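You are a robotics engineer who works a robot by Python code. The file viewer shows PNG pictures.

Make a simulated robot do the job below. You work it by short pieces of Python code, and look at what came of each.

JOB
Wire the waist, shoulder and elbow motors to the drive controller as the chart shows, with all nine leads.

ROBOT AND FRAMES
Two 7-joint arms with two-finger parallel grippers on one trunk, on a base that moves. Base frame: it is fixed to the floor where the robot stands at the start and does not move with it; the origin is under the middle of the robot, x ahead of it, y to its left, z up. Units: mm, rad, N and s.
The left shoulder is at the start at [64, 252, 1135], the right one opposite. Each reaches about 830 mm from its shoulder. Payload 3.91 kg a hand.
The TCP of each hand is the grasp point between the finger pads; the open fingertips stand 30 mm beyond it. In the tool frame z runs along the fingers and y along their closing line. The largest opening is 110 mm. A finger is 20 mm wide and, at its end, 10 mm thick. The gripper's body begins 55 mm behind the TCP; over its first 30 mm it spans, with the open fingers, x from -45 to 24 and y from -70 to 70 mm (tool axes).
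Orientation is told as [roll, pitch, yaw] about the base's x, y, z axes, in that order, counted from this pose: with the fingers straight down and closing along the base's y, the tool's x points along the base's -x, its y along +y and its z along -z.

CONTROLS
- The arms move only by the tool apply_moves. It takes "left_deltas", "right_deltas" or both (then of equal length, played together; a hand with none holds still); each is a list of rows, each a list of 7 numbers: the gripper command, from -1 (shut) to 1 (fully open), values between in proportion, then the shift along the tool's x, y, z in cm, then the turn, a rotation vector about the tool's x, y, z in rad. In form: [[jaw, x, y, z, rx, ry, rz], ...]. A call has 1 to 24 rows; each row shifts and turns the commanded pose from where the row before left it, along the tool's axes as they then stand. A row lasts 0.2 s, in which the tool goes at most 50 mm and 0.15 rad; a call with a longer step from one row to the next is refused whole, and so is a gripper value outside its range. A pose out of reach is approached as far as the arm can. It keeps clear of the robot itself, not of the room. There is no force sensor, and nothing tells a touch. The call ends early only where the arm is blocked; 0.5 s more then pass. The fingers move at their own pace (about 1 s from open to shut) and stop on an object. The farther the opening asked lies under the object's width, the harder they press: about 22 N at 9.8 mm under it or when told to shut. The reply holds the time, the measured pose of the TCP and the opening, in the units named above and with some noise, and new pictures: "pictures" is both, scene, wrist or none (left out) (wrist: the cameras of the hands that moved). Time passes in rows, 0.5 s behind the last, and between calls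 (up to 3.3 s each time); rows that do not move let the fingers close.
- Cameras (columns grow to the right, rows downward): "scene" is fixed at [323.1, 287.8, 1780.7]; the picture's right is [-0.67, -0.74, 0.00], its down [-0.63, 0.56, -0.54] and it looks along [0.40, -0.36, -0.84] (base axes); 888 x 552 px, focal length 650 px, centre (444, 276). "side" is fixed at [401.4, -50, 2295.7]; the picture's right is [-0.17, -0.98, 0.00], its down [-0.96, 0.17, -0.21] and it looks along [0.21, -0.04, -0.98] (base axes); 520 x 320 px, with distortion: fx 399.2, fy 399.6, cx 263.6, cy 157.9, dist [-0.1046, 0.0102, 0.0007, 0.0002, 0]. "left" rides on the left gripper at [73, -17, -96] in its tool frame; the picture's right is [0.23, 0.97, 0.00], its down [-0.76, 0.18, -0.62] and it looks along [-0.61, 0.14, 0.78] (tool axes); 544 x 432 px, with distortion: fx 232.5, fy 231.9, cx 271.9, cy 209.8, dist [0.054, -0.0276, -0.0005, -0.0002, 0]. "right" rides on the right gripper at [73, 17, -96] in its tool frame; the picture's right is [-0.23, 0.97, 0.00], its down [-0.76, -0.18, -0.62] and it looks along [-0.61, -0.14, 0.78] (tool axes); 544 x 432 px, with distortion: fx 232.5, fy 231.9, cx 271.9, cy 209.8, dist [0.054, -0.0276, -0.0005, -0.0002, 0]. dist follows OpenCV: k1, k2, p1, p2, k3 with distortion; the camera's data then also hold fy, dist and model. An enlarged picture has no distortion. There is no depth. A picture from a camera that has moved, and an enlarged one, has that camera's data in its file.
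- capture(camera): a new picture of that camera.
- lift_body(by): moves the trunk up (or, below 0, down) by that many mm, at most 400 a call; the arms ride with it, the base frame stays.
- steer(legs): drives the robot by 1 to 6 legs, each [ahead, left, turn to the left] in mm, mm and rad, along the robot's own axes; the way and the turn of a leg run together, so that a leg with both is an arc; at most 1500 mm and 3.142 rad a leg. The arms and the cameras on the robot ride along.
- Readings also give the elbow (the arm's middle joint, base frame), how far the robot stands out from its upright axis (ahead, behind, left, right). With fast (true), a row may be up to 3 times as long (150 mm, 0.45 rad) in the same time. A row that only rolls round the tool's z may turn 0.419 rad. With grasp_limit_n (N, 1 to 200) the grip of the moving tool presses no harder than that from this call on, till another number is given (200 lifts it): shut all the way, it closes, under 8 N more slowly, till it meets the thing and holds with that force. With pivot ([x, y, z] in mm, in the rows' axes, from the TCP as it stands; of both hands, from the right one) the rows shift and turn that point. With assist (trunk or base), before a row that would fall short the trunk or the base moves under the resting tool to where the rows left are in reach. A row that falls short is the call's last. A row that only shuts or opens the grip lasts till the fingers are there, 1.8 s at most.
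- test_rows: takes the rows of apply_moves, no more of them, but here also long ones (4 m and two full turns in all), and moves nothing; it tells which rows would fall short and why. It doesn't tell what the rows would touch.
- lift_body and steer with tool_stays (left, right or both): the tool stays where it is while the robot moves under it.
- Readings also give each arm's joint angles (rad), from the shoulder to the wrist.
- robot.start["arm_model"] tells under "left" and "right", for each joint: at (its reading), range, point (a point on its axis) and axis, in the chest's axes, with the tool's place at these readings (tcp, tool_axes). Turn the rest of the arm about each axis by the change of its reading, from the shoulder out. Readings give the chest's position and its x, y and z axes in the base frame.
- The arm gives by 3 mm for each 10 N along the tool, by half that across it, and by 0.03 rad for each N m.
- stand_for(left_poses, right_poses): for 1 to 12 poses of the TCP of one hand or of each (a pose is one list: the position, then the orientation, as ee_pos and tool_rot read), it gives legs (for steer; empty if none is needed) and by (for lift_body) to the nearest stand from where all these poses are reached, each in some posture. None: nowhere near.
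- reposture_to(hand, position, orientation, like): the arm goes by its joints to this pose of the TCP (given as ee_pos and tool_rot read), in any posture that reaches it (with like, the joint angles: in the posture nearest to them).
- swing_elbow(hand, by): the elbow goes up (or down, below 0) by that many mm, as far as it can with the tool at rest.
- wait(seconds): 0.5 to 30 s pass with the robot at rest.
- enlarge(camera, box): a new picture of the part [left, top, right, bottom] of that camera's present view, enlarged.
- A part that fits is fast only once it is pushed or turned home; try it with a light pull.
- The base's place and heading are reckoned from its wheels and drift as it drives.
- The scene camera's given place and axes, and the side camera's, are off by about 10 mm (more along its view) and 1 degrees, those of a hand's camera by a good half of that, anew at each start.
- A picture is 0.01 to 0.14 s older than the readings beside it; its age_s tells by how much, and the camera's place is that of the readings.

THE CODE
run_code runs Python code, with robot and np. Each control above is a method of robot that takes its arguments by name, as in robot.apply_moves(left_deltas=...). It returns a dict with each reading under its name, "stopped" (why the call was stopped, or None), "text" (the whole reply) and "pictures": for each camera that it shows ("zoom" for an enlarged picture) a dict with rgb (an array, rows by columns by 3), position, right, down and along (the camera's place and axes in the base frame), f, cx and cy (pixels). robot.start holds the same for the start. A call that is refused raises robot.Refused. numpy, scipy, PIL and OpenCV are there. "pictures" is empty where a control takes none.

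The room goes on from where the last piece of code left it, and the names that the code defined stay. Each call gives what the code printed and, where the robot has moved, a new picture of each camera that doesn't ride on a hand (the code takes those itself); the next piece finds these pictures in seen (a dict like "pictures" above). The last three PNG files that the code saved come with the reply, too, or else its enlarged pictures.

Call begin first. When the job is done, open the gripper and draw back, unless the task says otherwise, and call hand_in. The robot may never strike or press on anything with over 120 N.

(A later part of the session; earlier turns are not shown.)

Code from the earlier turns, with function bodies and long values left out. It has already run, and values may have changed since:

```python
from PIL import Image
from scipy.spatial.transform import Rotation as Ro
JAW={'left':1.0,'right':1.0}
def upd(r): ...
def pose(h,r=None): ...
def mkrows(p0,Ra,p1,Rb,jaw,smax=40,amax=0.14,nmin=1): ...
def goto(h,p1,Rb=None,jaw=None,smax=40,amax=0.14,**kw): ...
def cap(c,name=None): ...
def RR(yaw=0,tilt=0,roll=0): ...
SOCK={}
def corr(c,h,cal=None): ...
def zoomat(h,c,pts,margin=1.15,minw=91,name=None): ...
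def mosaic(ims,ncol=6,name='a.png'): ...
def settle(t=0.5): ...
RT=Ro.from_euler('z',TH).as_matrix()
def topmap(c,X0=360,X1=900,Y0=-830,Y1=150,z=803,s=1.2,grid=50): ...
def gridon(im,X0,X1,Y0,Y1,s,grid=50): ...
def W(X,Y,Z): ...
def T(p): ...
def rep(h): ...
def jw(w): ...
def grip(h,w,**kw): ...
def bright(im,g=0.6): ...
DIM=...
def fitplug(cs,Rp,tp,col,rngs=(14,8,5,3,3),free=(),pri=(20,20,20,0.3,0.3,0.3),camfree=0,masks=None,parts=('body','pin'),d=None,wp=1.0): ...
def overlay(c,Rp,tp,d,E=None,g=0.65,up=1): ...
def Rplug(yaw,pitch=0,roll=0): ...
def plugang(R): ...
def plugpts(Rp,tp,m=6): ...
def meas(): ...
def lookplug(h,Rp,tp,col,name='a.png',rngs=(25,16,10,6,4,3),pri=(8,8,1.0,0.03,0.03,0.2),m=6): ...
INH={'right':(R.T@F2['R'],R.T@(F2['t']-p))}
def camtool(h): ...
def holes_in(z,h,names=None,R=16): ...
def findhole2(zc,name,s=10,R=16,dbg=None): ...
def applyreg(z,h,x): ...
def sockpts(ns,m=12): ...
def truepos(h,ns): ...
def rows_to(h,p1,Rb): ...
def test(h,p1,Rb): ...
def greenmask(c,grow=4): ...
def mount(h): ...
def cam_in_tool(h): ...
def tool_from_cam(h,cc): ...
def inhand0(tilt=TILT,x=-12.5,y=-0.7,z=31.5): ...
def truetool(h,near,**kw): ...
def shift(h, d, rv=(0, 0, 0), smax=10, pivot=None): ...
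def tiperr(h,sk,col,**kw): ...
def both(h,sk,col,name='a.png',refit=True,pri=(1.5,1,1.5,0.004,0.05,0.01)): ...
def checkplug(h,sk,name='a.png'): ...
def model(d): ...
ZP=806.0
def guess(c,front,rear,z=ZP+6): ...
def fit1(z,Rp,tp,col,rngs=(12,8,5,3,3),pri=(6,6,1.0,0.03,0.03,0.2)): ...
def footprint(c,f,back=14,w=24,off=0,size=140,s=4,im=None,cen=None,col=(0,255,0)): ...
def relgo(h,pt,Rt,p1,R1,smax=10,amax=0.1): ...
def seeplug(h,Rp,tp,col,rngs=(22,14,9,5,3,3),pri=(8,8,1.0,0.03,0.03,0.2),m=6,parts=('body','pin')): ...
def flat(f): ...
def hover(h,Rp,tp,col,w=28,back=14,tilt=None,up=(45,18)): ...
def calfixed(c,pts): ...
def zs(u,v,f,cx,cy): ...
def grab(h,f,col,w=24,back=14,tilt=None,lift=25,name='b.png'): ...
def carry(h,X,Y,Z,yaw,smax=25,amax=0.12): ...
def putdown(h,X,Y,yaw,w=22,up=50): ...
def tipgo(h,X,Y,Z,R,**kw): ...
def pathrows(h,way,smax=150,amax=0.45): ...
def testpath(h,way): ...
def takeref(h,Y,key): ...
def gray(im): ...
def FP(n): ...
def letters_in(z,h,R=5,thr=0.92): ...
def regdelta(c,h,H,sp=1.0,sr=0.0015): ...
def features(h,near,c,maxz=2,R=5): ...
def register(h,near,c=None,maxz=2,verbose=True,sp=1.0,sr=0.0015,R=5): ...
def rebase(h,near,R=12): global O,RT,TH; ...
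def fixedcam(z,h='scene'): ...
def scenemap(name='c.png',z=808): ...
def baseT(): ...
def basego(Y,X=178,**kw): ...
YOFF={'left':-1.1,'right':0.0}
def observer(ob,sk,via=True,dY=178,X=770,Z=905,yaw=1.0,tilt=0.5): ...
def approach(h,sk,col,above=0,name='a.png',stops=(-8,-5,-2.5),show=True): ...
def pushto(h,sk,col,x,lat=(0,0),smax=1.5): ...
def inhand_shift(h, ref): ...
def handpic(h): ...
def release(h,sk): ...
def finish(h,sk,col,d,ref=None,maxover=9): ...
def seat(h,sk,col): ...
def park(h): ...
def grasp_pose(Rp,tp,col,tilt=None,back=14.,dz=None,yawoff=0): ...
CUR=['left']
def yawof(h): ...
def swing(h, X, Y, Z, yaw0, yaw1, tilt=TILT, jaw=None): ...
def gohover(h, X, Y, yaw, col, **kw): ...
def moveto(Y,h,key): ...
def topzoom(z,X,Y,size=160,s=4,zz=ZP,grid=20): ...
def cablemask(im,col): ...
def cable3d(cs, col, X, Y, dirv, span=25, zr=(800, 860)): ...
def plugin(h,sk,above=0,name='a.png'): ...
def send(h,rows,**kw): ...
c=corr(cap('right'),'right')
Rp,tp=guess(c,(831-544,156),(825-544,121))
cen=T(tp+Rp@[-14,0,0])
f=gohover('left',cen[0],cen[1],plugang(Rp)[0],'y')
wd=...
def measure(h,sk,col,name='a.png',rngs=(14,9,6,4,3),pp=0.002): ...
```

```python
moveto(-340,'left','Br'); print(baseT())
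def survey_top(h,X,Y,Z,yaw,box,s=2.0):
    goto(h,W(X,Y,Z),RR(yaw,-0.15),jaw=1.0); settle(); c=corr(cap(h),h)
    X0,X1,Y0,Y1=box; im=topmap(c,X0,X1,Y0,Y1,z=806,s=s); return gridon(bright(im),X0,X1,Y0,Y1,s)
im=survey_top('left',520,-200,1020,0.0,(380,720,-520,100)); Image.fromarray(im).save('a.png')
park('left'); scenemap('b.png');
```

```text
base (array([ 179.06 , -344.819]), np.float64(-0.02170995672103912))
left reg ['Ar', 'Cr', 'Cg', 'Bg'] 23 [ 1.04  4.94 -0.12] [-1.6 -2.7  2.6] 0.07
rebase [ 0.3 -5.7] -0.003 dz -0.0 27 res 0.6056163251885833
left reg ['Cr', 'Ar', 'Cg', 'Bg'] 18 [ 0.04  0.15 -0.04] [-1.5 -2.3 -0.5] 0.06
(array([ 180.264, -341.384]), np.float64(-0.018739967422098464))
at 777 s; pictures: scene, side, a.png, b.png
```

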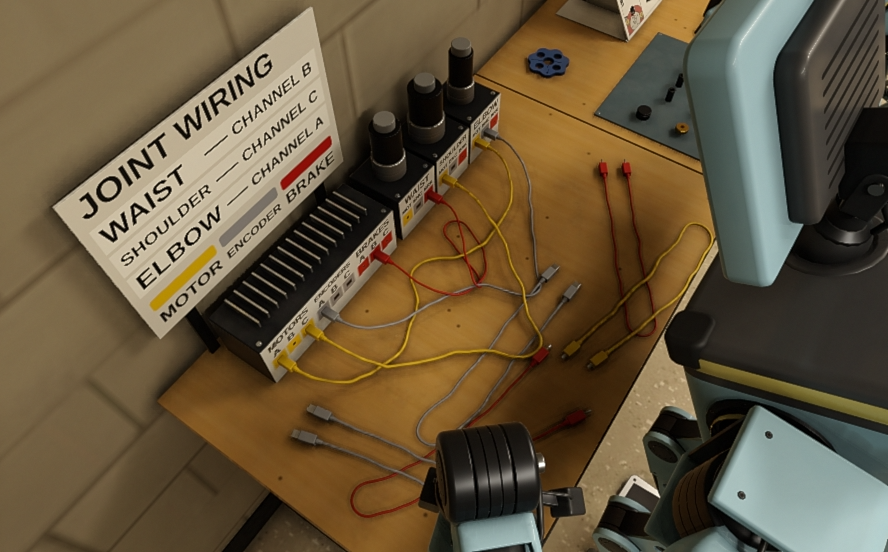

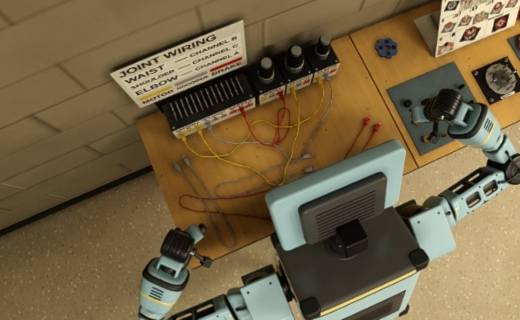

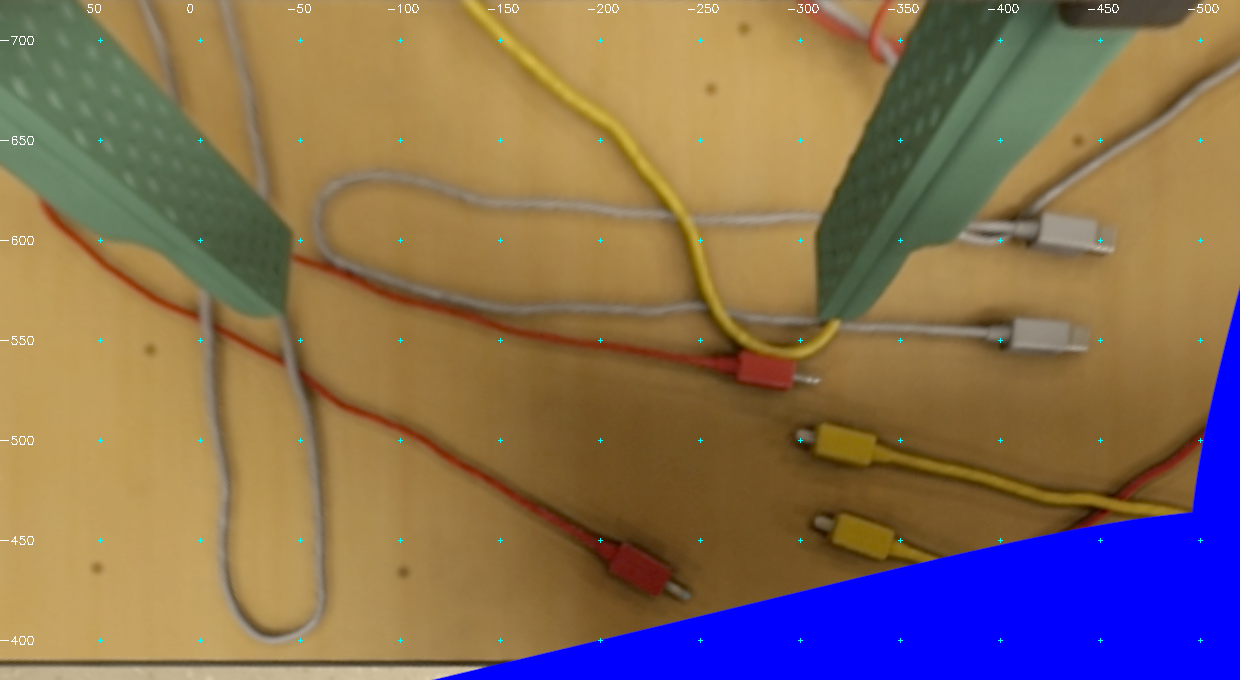

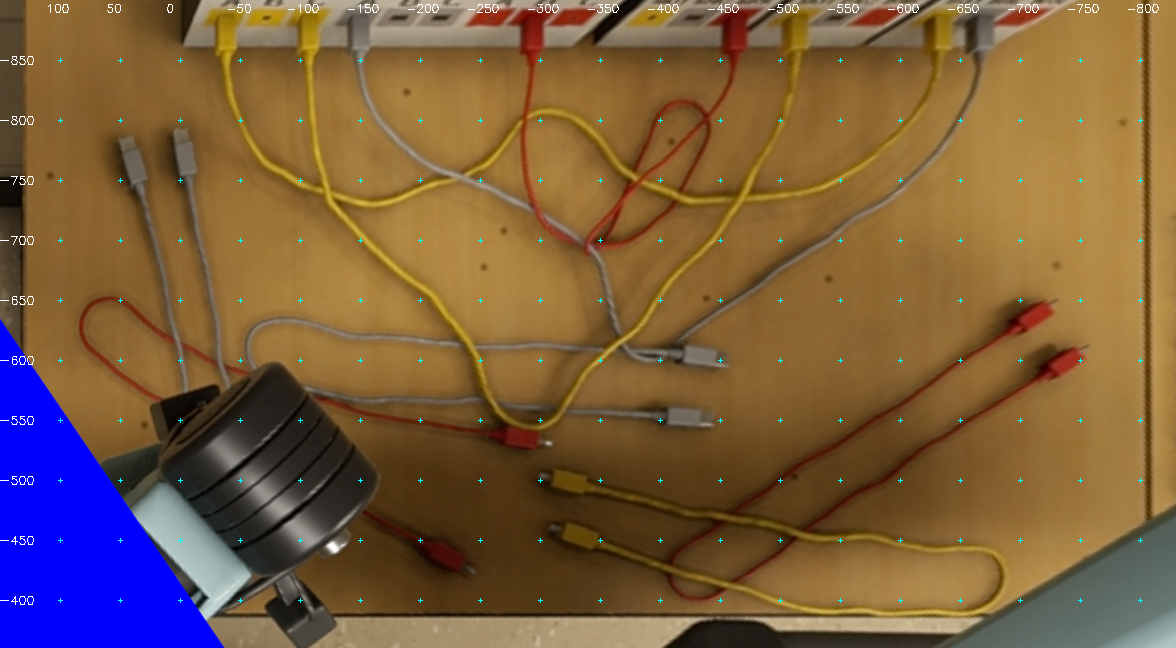

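```python
def pinch(h,X,Y,yaw,col,w=12,span=10,zc=803,ztip=801.5):
    Rk=RR(yaw,0.0); CUR[0]=h
    swing(h,X,Y,950,yawof(h),yaw,0.0,jaw=jw(30)); tipgo(h,X,Y,840,Rk); settle()
    z=corr(zoomat(h,cap(h),[W(X+a,Y+b,806) for a in(-35,35) for b in (-35,35)],1.0),h)
    P,sc=cable3d([z],col,X,Y,(np.cos(yaw),np.sin(yaw)),span=span,zr=(zc,zc+0.5)); print(P,sc)
    pt,Rt=tool_from_cam(h,z); grip(h,w)
    relgo(h,pt,Rt,W(P[0],P[1],ztip)-Rk@[0,YOFF[h],30],Rk,smax=8); settle(); i1=bright(handpic(h)['rgb'])
    wd=grip(h,0); print(wd); settle()
    return wd,[topzoom(z,X,Y,size=108),i1]
wd,ims=pinch('left',540,-243,1.45,'r',w=11,zc=805)
if 1<wd<5:
    shift('left',[0,0,3]); shift('left',[-68,28,0],(0,0,-0.28),smax=6); settle(); shift('left',[0,0,-2]); grip('left',14); settle(); shift('left',[0,0,90],smax=20); settle()
mosaic(ims+[cap('left')['rgb']],3)
```

```text
[ 541.5 -243.2  805. ] 12.5
3.2
at 792 s; pictures: scene, side, a.png
```

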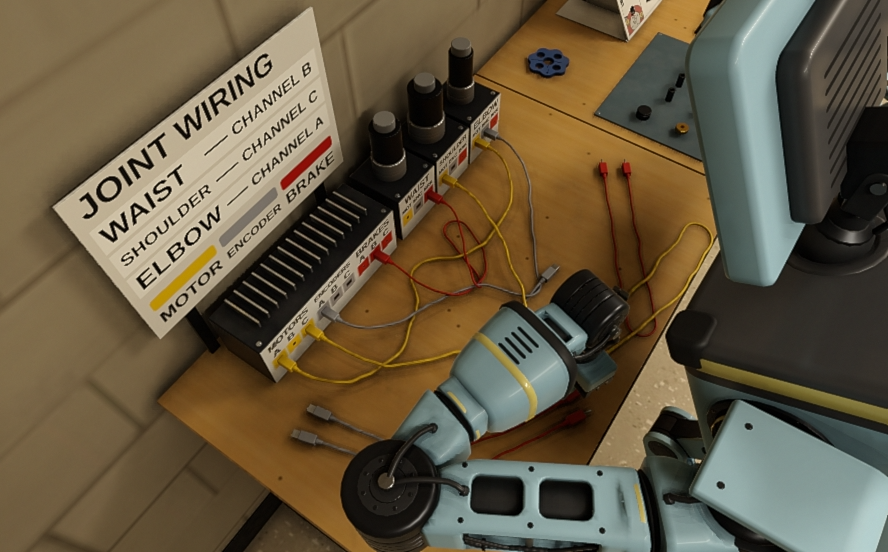

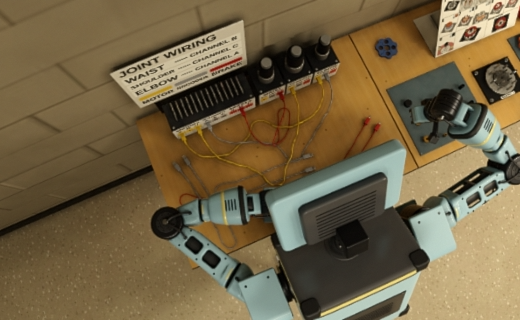

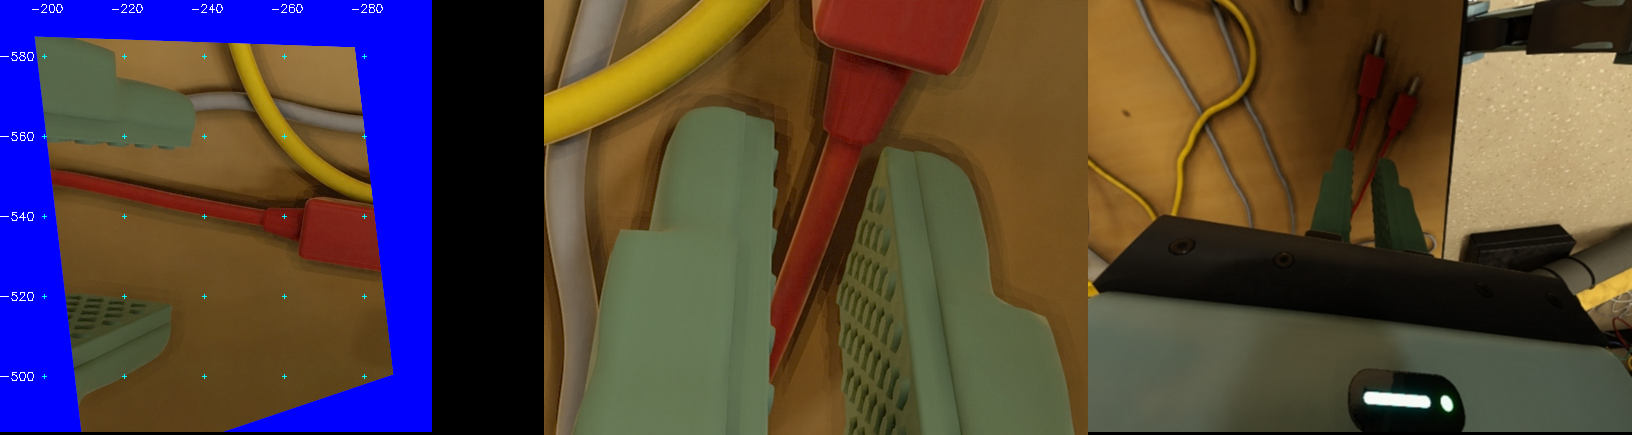

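```python
park('left')
def gp(h,X,Y,yaw,col,tilt=None):
    CUR[0]=h; Rp=Rplug(yaw); return grasp_pose(Rp,W(X,Y,ZP)+Rp@[14,0,0],col,tilt)
pg,Rg=gp('right',498,-321,1.40,'y')
print('R',testpath('right',[(W(560,-450,1000),RR(0.6,0.3)),(pg+[0,0,120],Rg),(pg,Rg),(W(670,-400,940),RR(0.8,0.3))]))
pg,Rg=gp('left',454,-331,1.22,'y')
print('L',testpath('left',[(pg+[0,0,120],Rg),(pg,Rg),(pg+[0,0,120],Rg),(W(600,-80,1190),RR(0.0,0.3))]))
print('R',testpath('right',[(W(600,-380,1190),RR(0.0,0.3)),(W(845,-368,877),RR(0,0.3)),(W(765,-245,925),RR(0.8,0.5))]))
```

```text
SHORT left hand out of reach, approached as far as the arm can: row 1 (row 1: joint 4 at its end (1 is at the shoulder); short by 8.0 mm and 0.017 rad)
R every row is in reach
L every row is in reach
R every row is in reach
at 793 s; pictures: scene, side
```

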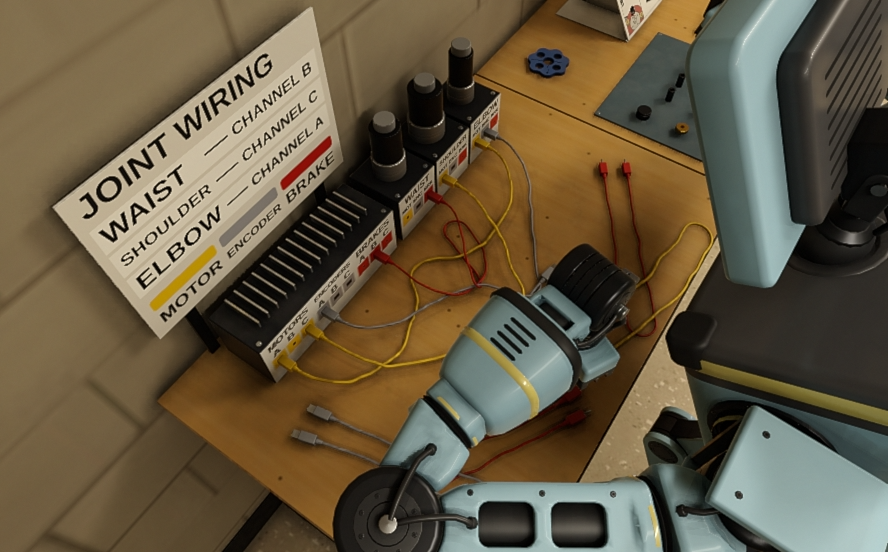

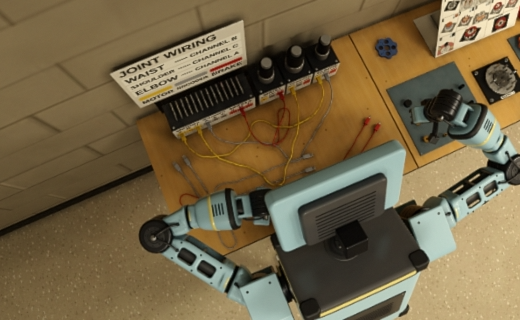

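```python
def park(h):
    p,R=pose(h); t=T(p); by=baseT()[0][1]
    if t[2]<990: goto(h,W(np.clip(t[0],560,740),t[1],1000),R)
    if h=='left': goto(h,W(560,by+420,1070),RR(0.3,0.1))
    else: goto(h,W(560,by-430,1070),RR(-0.3,0.1))
park('left')
goto('right',W(580,-480,1000),RR(0.6,0.3))
f=gohover('right',498,-322,1.40,'y')
```

```text
plug [ 499.9 -306.2  807.6] [ 1.343 -0.018  0.043] 0.36 0.98 120
plug [ 500.4 -306.3  807.9] [ 1.342 -0.007  0.016] 0.37 0.94 120
right T [ 493.9 -329.6  853.1] roll,tilt,yaw [0.002 0.302 1.341] w 29.9 [1.803, 0.354, -1.712, 2.236, -2.046, 1.279, -2.573] t 802.8
at 803 s; pictures: scene, side, a.png
```

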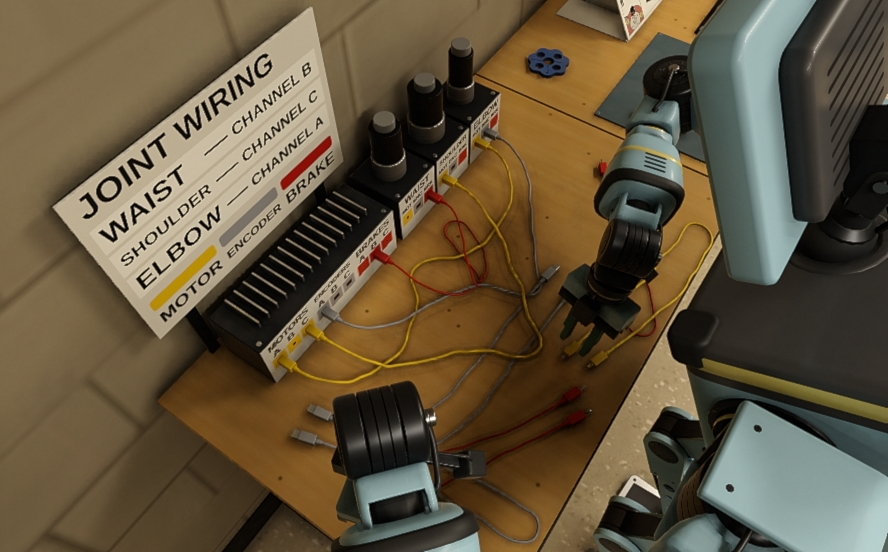

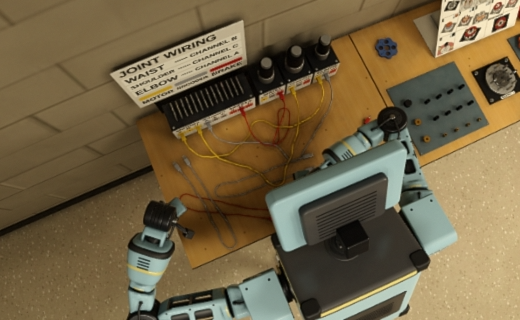

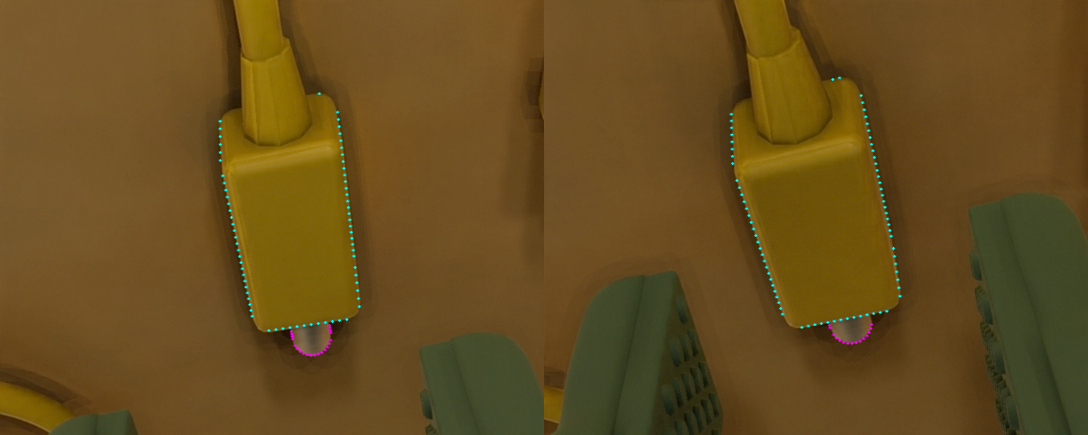

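```python
wd=grab('right',f,'y',w=24,lift=70)
if 12<wd<16:
    carry('right',600,-350,920,1.1,smax=12); carry('right',690,-410,950,0.85,smax=12); settle(); rep('right')
    scenemap('c.png')
```

```text
right T [ 495.5 -327.8  835.5] roll,tilt,yaw [0.001 0.302 1.342] w 14.2 [1.772, 0.351, -1.74, 2.21, -2.089, 1.258, -2.581] t 806.1
right T [ 675.1 -426.8  977.6] roll,tilt,yaw [-0.002  0.298  0.851] w 14.2 [2.025, 0.588, -1.473, 1.913, -1.689, 1.391, -2.681] t 813.2
at 813 s; pictures: scene, side, b.png, c.png
```

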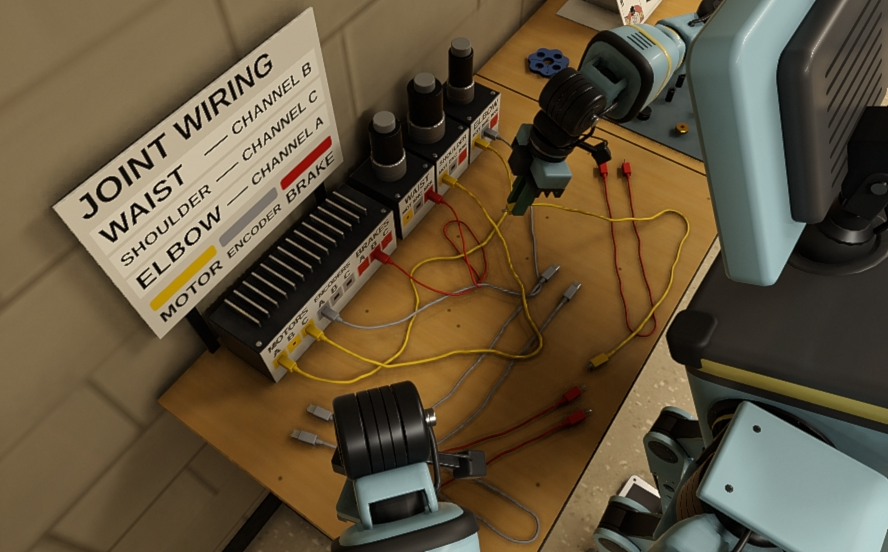

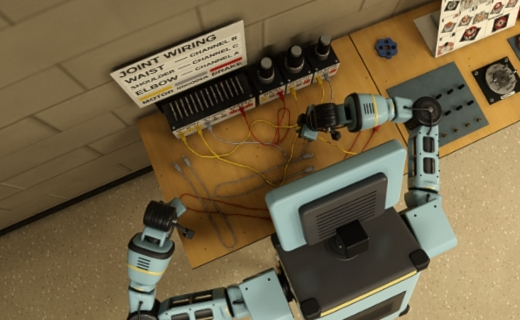

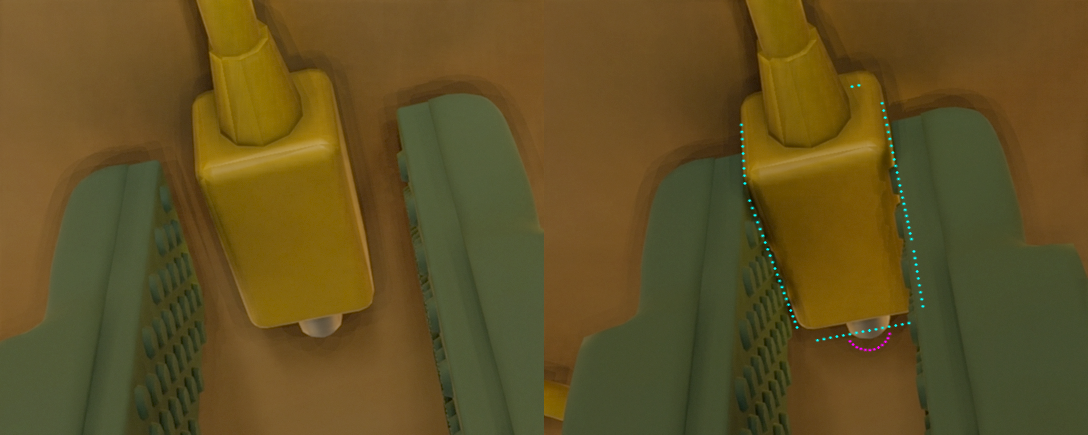

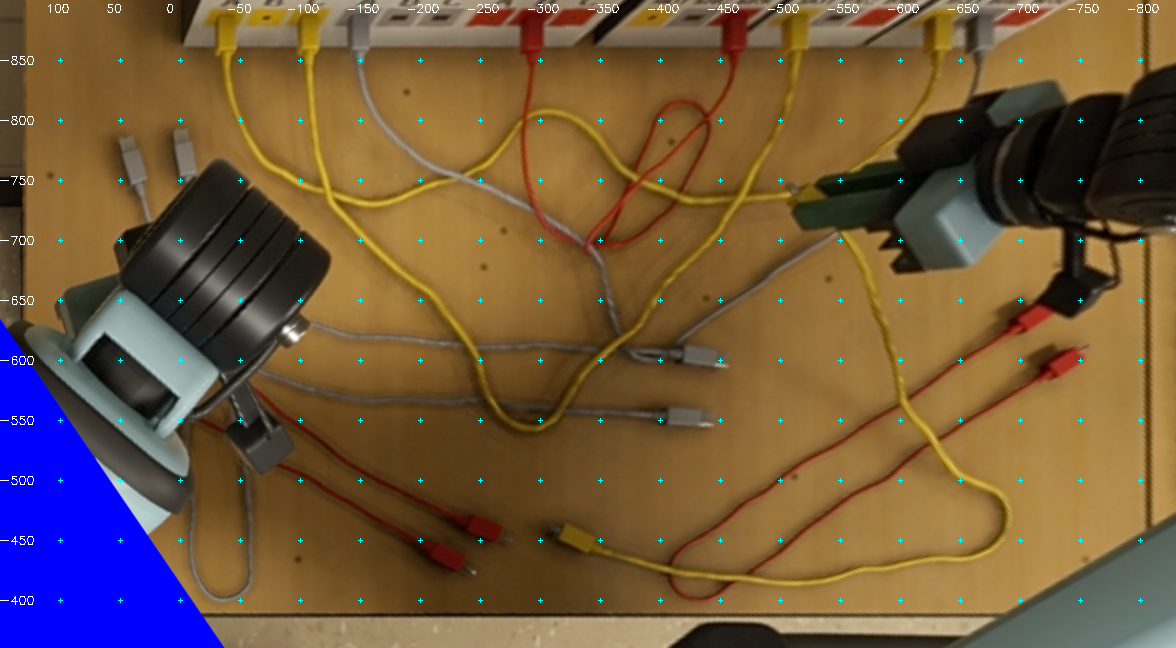

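```python
goto('left',W(540,-200,980),RR(0.8,0.3),jaw=jw(32))
CUR[0]='left'; Rp=Rplug(1.22); tp=W(453,-330,ZP)+Rp@[14,0,0]
pg,Rg=grasp_pose(Rp,tp,'y'); goto('left',pg+[0,0,90],Rg)
f=hover('left',Rp,tp,'y')
if f['inl']>0.8: wd=grab('left',f,'y',w=24,lift=70)
```

```text
plug [ 457.5 -314.5  806.6] [ 1.032 -0.025 -0.002] 0.26 0.97 125
plug [ 457.  -313.1  807.4] [ 1.033 -0.014 -0.018] 0.22 0.99 123
left T [ 443.6 -333.   851.1] roll,tilt,yaw [0.003 0.302 1.035] w 30.3 [2.04, -0.044, -1.916, 2.162, -1.723, 1.583, 0.14] t 820.0
left T [ 445.1 -334.3  833.7] roll,tilt,yaw [0.003 0.302 1.035] w 14.1 [2.009, -0.049, -1.957, 2.138, -1.766, 1.564, 0.134] t 822.9
at 825 s; pictures: scene, side, a.png, b.png
```

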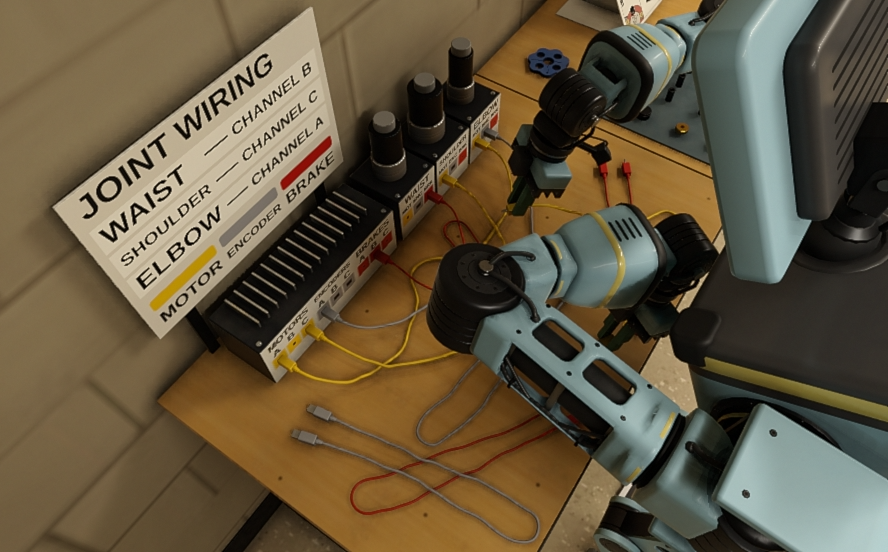

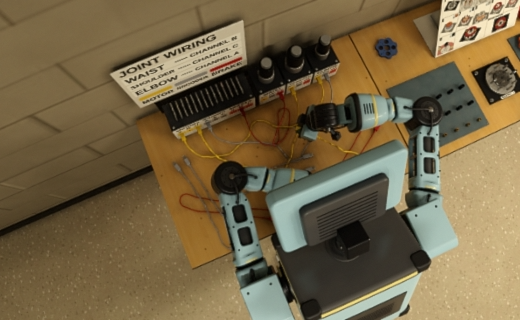

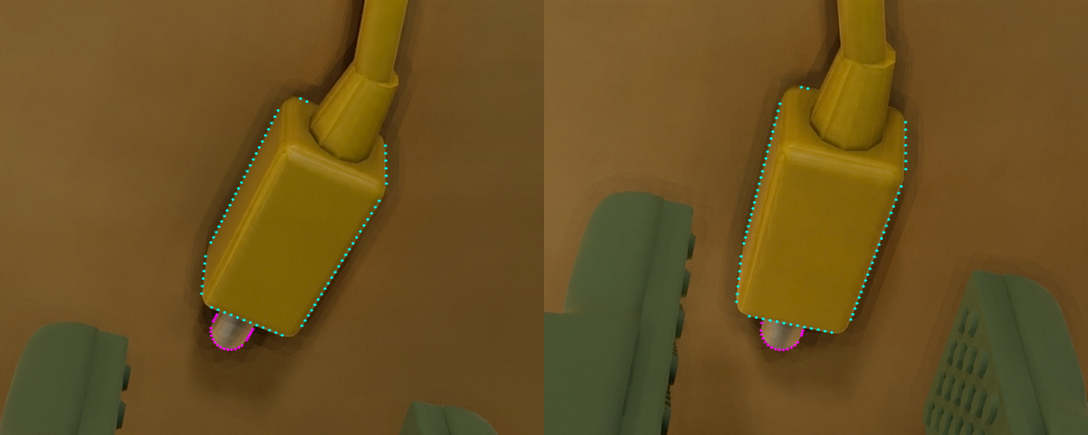

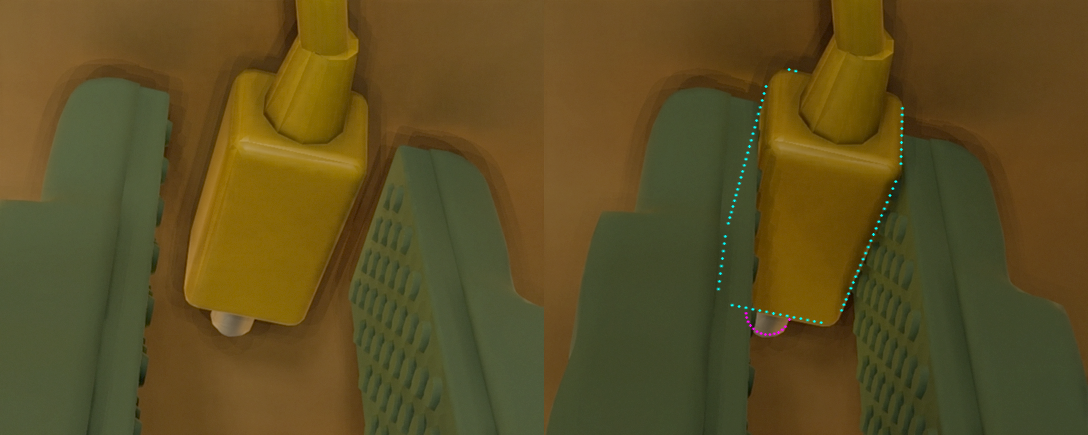

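```python
def toolfor(h,X,Y,Z,yaw):
    Ri,ti=INH[h]; R=Rplug(yaw)@Ri.T; return W(X,Y,Z)-R@ti,R
def go2(L,Rr_,smax=20,amax=0.1):
    tg={'left':L,'right':Rr_}; n=1
    for h in tg:
        p,R=pose(h); n=max(n,len(mkrows(p,R,tg[h][0],tg[h][1],JAW[h],smax,amax)))
    rows={h:mkrows(*pose(h),tg[h][0],tg[h][1],JAW[h],1e9,1e9,nmin=n) for h in tg}
    for i in range(0,n,24):
        r=upd(robot.apply_moves(left_deltas=rows['left'][i:i+24],right_deltas=rows['right'][i:i+24],pictures='none'))
        ls=[l for l in r['text'].split('\n') if 'short' in l]
        if r['stopped'] or ls: print('STOP',r['stopped'],ls); return False
    return True
def carry2(l,r,**kw): return go2(toolfor('left',*l),toolfor('right',*r),**kw)
ok=carry2((590,-240,1000,0.8),(680,-500,1040,0.7)) and carry2((640,-190,1150,0.3),(650,-500,1150,0.3)) and carry2((640,-50,1150,0.0),(640,-360,1150,0.0))
settle(); rep('left'); rep('right')
```

```text
left T [ 618.   -48.4 1176.8] roll,tilt,yaw [ 0.006  0.306 -0.002] w 14.1 [2.487, 1.073, -1.382, 2.047, -1.361, 1.827, -2.122] t 832.5
right T [ 617.2 -358.7 1177.2] roll,tilt,yaw [-0.001  0.299 -0.005] w 14.2 [2.478, 0.267, -1.388, 1.752, -1.389, 1.759, -1.639] t 832.5
at 833 s; pictures: scene, side
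```

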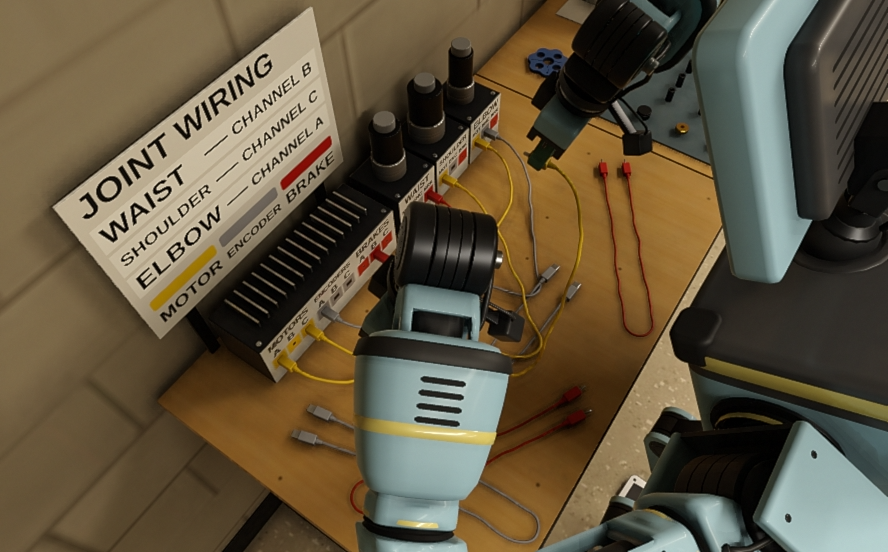

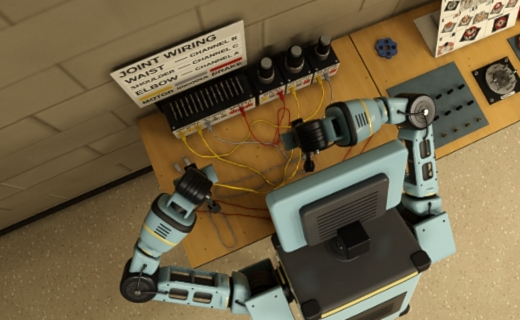

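```python
def obspose(ob,sk,dY=190,X=765,Z=925,yaw=0.85,tilt=0.5):
    s=1 if ob=='left' else -1; return W(X,SOCK[sk][1]+s*dY,Z),RR(-s*yaw,tilt)
ok=carry2((700,-60,1030,0.0),(700,-368,1030,0.0)) and carry2((770,-90,930,-0.2),(770,-368,930,0.0))
ok=ok and go2(obspose('left','Wy',dY=200),toolfor('right',800,SOCK['Wy'][1],880,0.0),smax=12)
settle(); rep('left'); rep('right')
if ok:
    INH['right']=measure('right','Wy','y','a.png'); cap('left','b.png')
```

```text
left T [ 765.  -168.5  926.7] roll,tilt,yaw [ 0.007  0.501 -0.844] w 14.1 [2.189, 0.796, -1.895, 1.749, -1.583, 0.84, -2.998] t 839.5
right T [ 776.4 -369.7  907.6] roll,tilt,yaw [ 0.001  0.3   -0.005] w 14.2 [2.047, 0.199, -1.723, 1.37, -1.817, 1.309, -1.929] t 839.5
right reg ['Cr', 'Ar'] 7 [-0.54 -0.85  0.28] [-0.1 -2.  -2.6] 0.08
left reg ['Wy', 'Wg', 'Bg'] 15 [ 0.03  0.35 -1.67] [ 0.2 -2.  -0.8] 0.07
in hand [-13.8    0.    32.76] -> [-13.06   0.06  34.23] turn [-0. -0.  0.] 0.61 0.72 | free turn [ 0.    -0.008  0.   ] tip diff [-0.04  0.01  0.17]
at 840 s; pictures: scene, side, a.png, b.png
```

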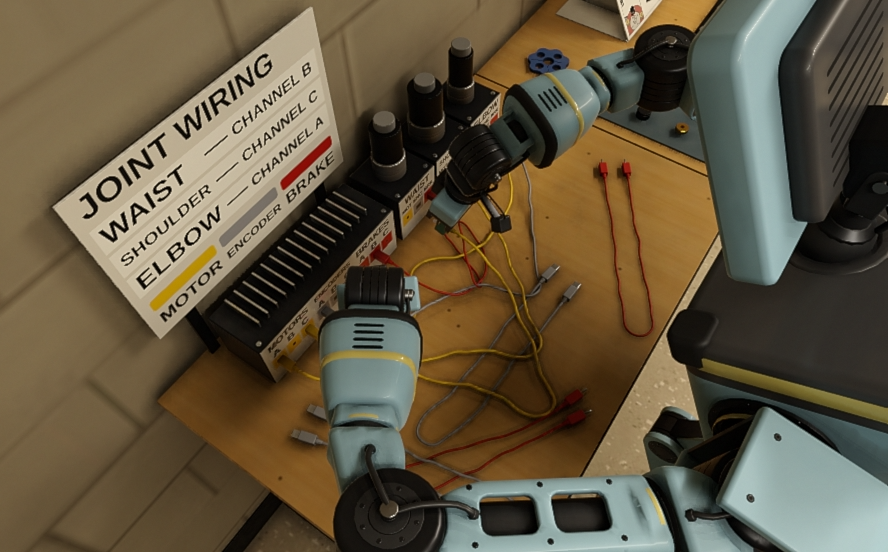

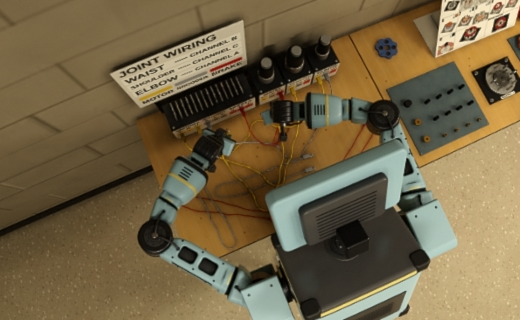

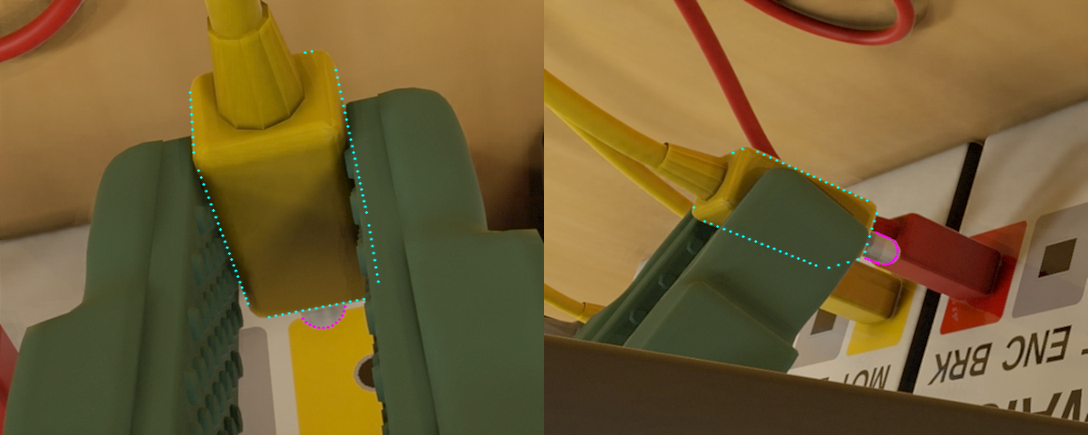

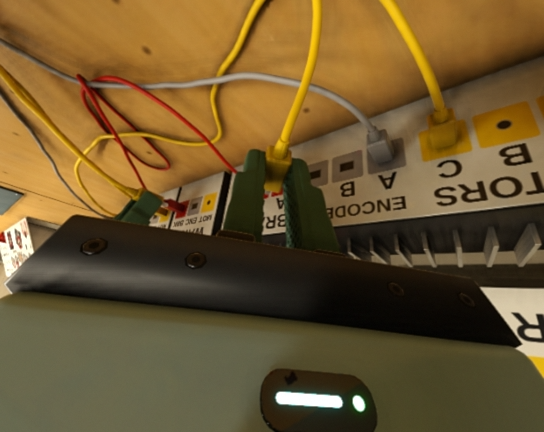

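```python
if plugin('right','Wy',above=22):
    ok=carry('left',770,-70,920,0.0,smax=15); carry('left',800,SOCK['By'][1],885,0.0,smax=12)
    goto('right',W(750,-300,980),RR(0.5,0.4)); observer('right','By',dY=190,yaw=0.85,Z=930,X=765)
    INH['left']=measure('left','By','y','c.png')
```

```text
start [-55.39  -2.3   27.93] [-0.001  0.    -0.005]
above [-11.62  -0.73  22.07] [0.    0.002 0.004]
-12.0 [-11.38   0.     0.04] [0.002 0.005 0.004]
-8 [-8.27  0.09 -0.01] [0.002 0.005 0.004]
-5 [-4.85  0.34 -0.08] [0.002 0.003 0.005]
right reg [] 6 [-0.66 -0.64  0.82] [-0.4  0.  -1. ] 0.06
left reg ['Wy', 'Bg'] 9 [ 0.23  0.22 -1.5 ] [ 0.2 -1.2 -1. ] 0.08
by holder: tip [-2.56  0.53  0.59] [-0.003  0.001 -0.001]
by fit:    tip [-2.7   0.55  1.08] [-0.004 -0.013 -0.002] 0.47 0.85
cmd 4.0 [ 1.92 -0.01  0.  ] [-0.003  0.006 -0.002] 14.2
slip (array([0., 0.]), 1.0)
cmd 9.4 [ 4.71  0.02 -0.01] [-0.004  0.015 -0.003] 14.2
cmd 12.4 [7.1  0.25 0.15] [-0.003  0.013 -0.   ] 14.2
cmd 13.8 [ 8.98  0.1  -0.03] [-0.004  0.014 -0.002] 14.2
cmd 15.2 [ 9.23  0.09 -0.04] [-0.004  0.016 -0.002] 14.2
slip (array([0., 0.]), 1.0)
cmd 7.2 [9.21 0.09 0.08] [-0.001 -0.004  0.   ] 14.2
slip (array([0., 0.]), 1.0)
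cmd 9.7 [9.03 0.19 0.14] [-0.001 -0.001  0.001] 14.2
left reg ['Wg', 'Bg'] 15 [ 0.04  0.35 -1.45] [ 0.1 -1.3 -0.8] 0.07
Wy offset [-0.1   0.03 -0.01] [ 0.001  0.    -0.023] 0.35 0.77
right T [ 763.2 -249.8  931.6] roll,tilt,yaw [0.001 0.498 0.851] w 0.0 [2.005, 0.087, -1.627, 1.328, -1.796, 1.045, -2.709] t 868.2
left reg ['Bg', 'Cg'] 2 [-0.76 -1.01 -0.97] [-0.7 -0.2  0.3] 0.08
right reg ['By', 'Cg', 'Ar'] 13 [-0.84 -2.22 -0.44] [ 0.1 -3.1 -0.8] 0.11
in hand [-13.8   -1.1   32.76] -> [-13.81  -1.09  32.43] turn [-0.    -0.     0.001] 0.48 0.7 | free turn [-0.    -0.011  0.004] tip diff [0.04 0.07 0.15]
at 868 s; pictures: scene, side, a.png, b.png, c.png
```

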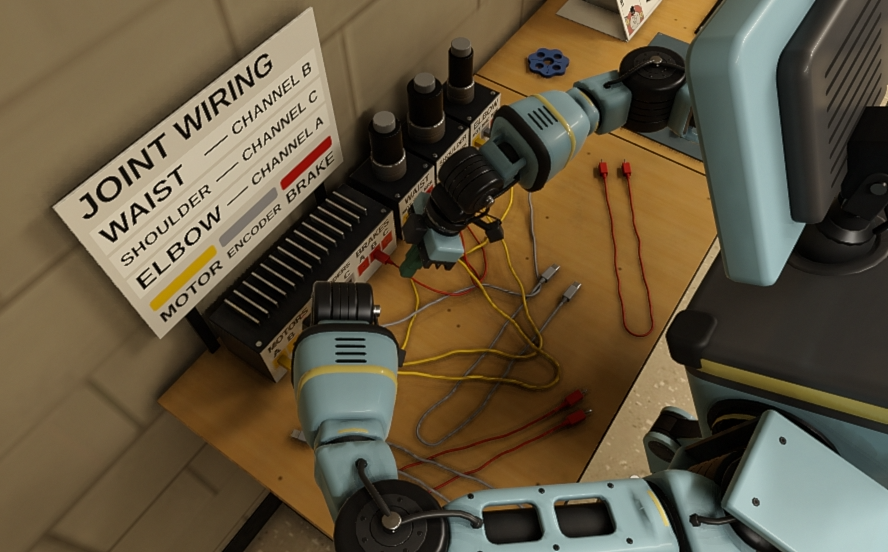

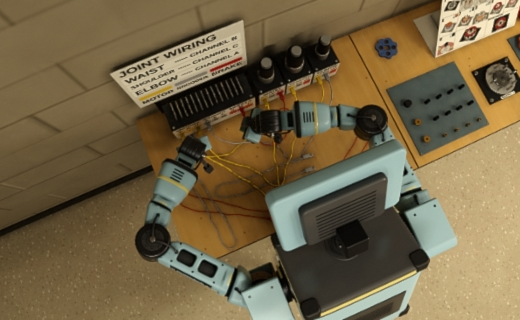

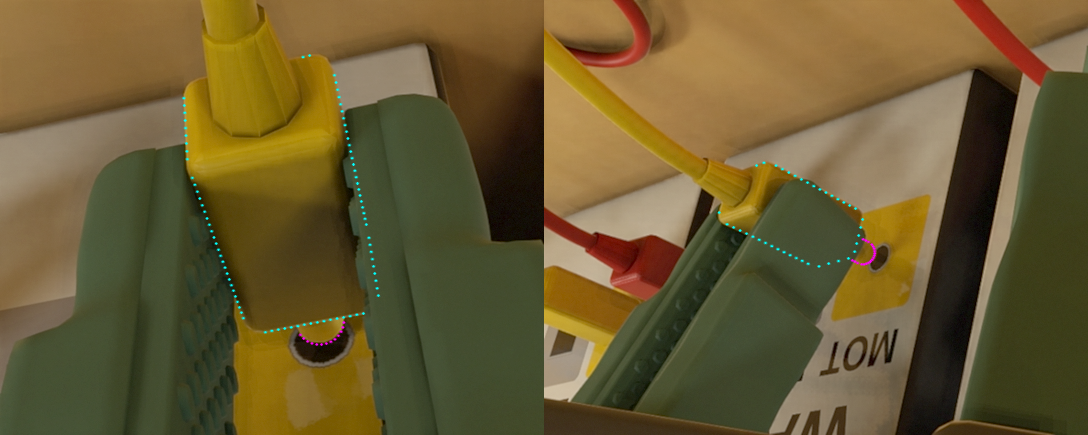

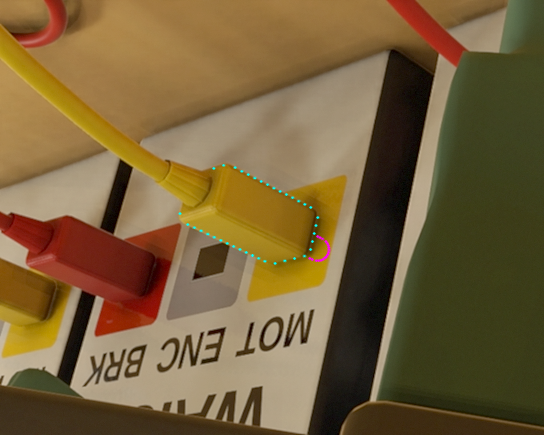

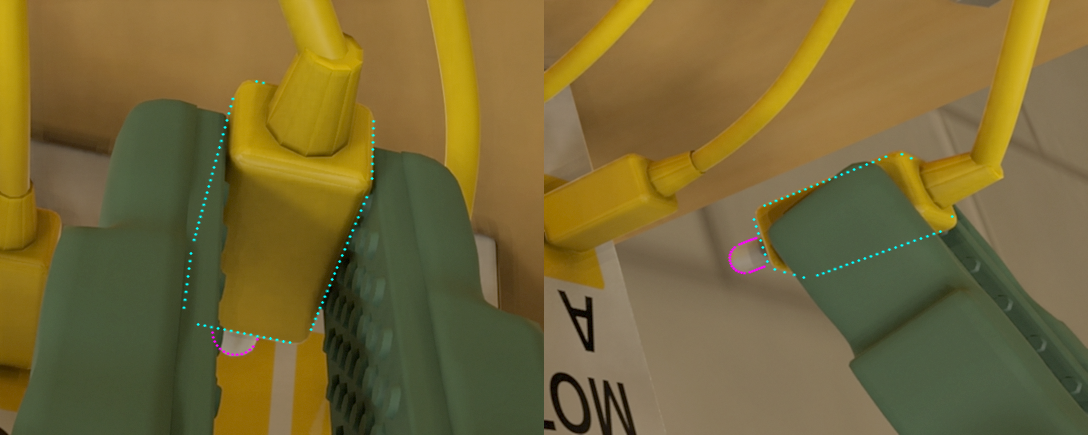

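```python
if plugin('left','By',above=24):
    park('right'); park('left'); scenemap('c.png')
```

```text
start [-54.01  -1.25  35.72] [-0.003  0.003 -0.006]
above [-12.9    0.34  24.09] [ 0.003 -0.002  0.004]
-12.0 [-10.92  -0.45   0.12] [ 0.003 -0.001  0.005]
-8 [-8.34  0.55  0.33] [ 0.003 -0.002  0.004]
-5 [-5.18  0.15  0.22] [ 0.002  0.    -0.004]
left reg ['Bg'] 3 [ 0.19 -0.85 -0.41] [-0. -1.  1.] 0.13
right reg ['By', 'Cg', 'Ar'] 11 [-0.88 -2.14 -0.32] [-0.  -3.1 -0.6] 0.1
by holder: tip [-2.87  0.28  0.08] [ 0.002 -0.001 -0.005]
by fit:    tip [-2.13  0.45 -0.05] [ 0.002 -0.012 -0.007] 0.69 0.78
cmd 4.0 [ 2.07 -0.23  0.04] [ 0.001  0.003 -0.005] 14.1
slip (array([0., 0.]), 1.0)
cmd 9.4 [ 4.83 -0.22  0.02] [ 0.002  0.01  -0.007] 14.1
cmd 12.4 [ 8.31 -0.2   0.14] [ 0.001  0.009 -0.006] 14.1
cmd 13.8 [ 9.21 -0.19  0.06] [ 0.001  0.01  -0.005] 14.1
cmd 15.2 [ 9.06 -0.14  0.16] [ 0.003  0.012 -0.002] 14.1
slip (array([0., 0.]), 0.99)
cmd 7.1 [ 8.97 -0.14  0.38] [ 0.001 -0.009 -0.004] 14.1
slip (array([0., 0.]), 1.0)
cmd 9.6 [ 9.14 -0.19  0.23] [ 0.002 -0.002 -0.004] 14.1
right reg ['Cg', 'Ar'] 13 [-0.89 -2.24 -0.11] [ 0.1 -1.9 -0.3] 0.07
By offset [1.27 0.05 0.17] [0.001 0.005 0.026] 0.62 0.76
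at 895 s; pictures: scene, side, a.png, b.png, c.png
```

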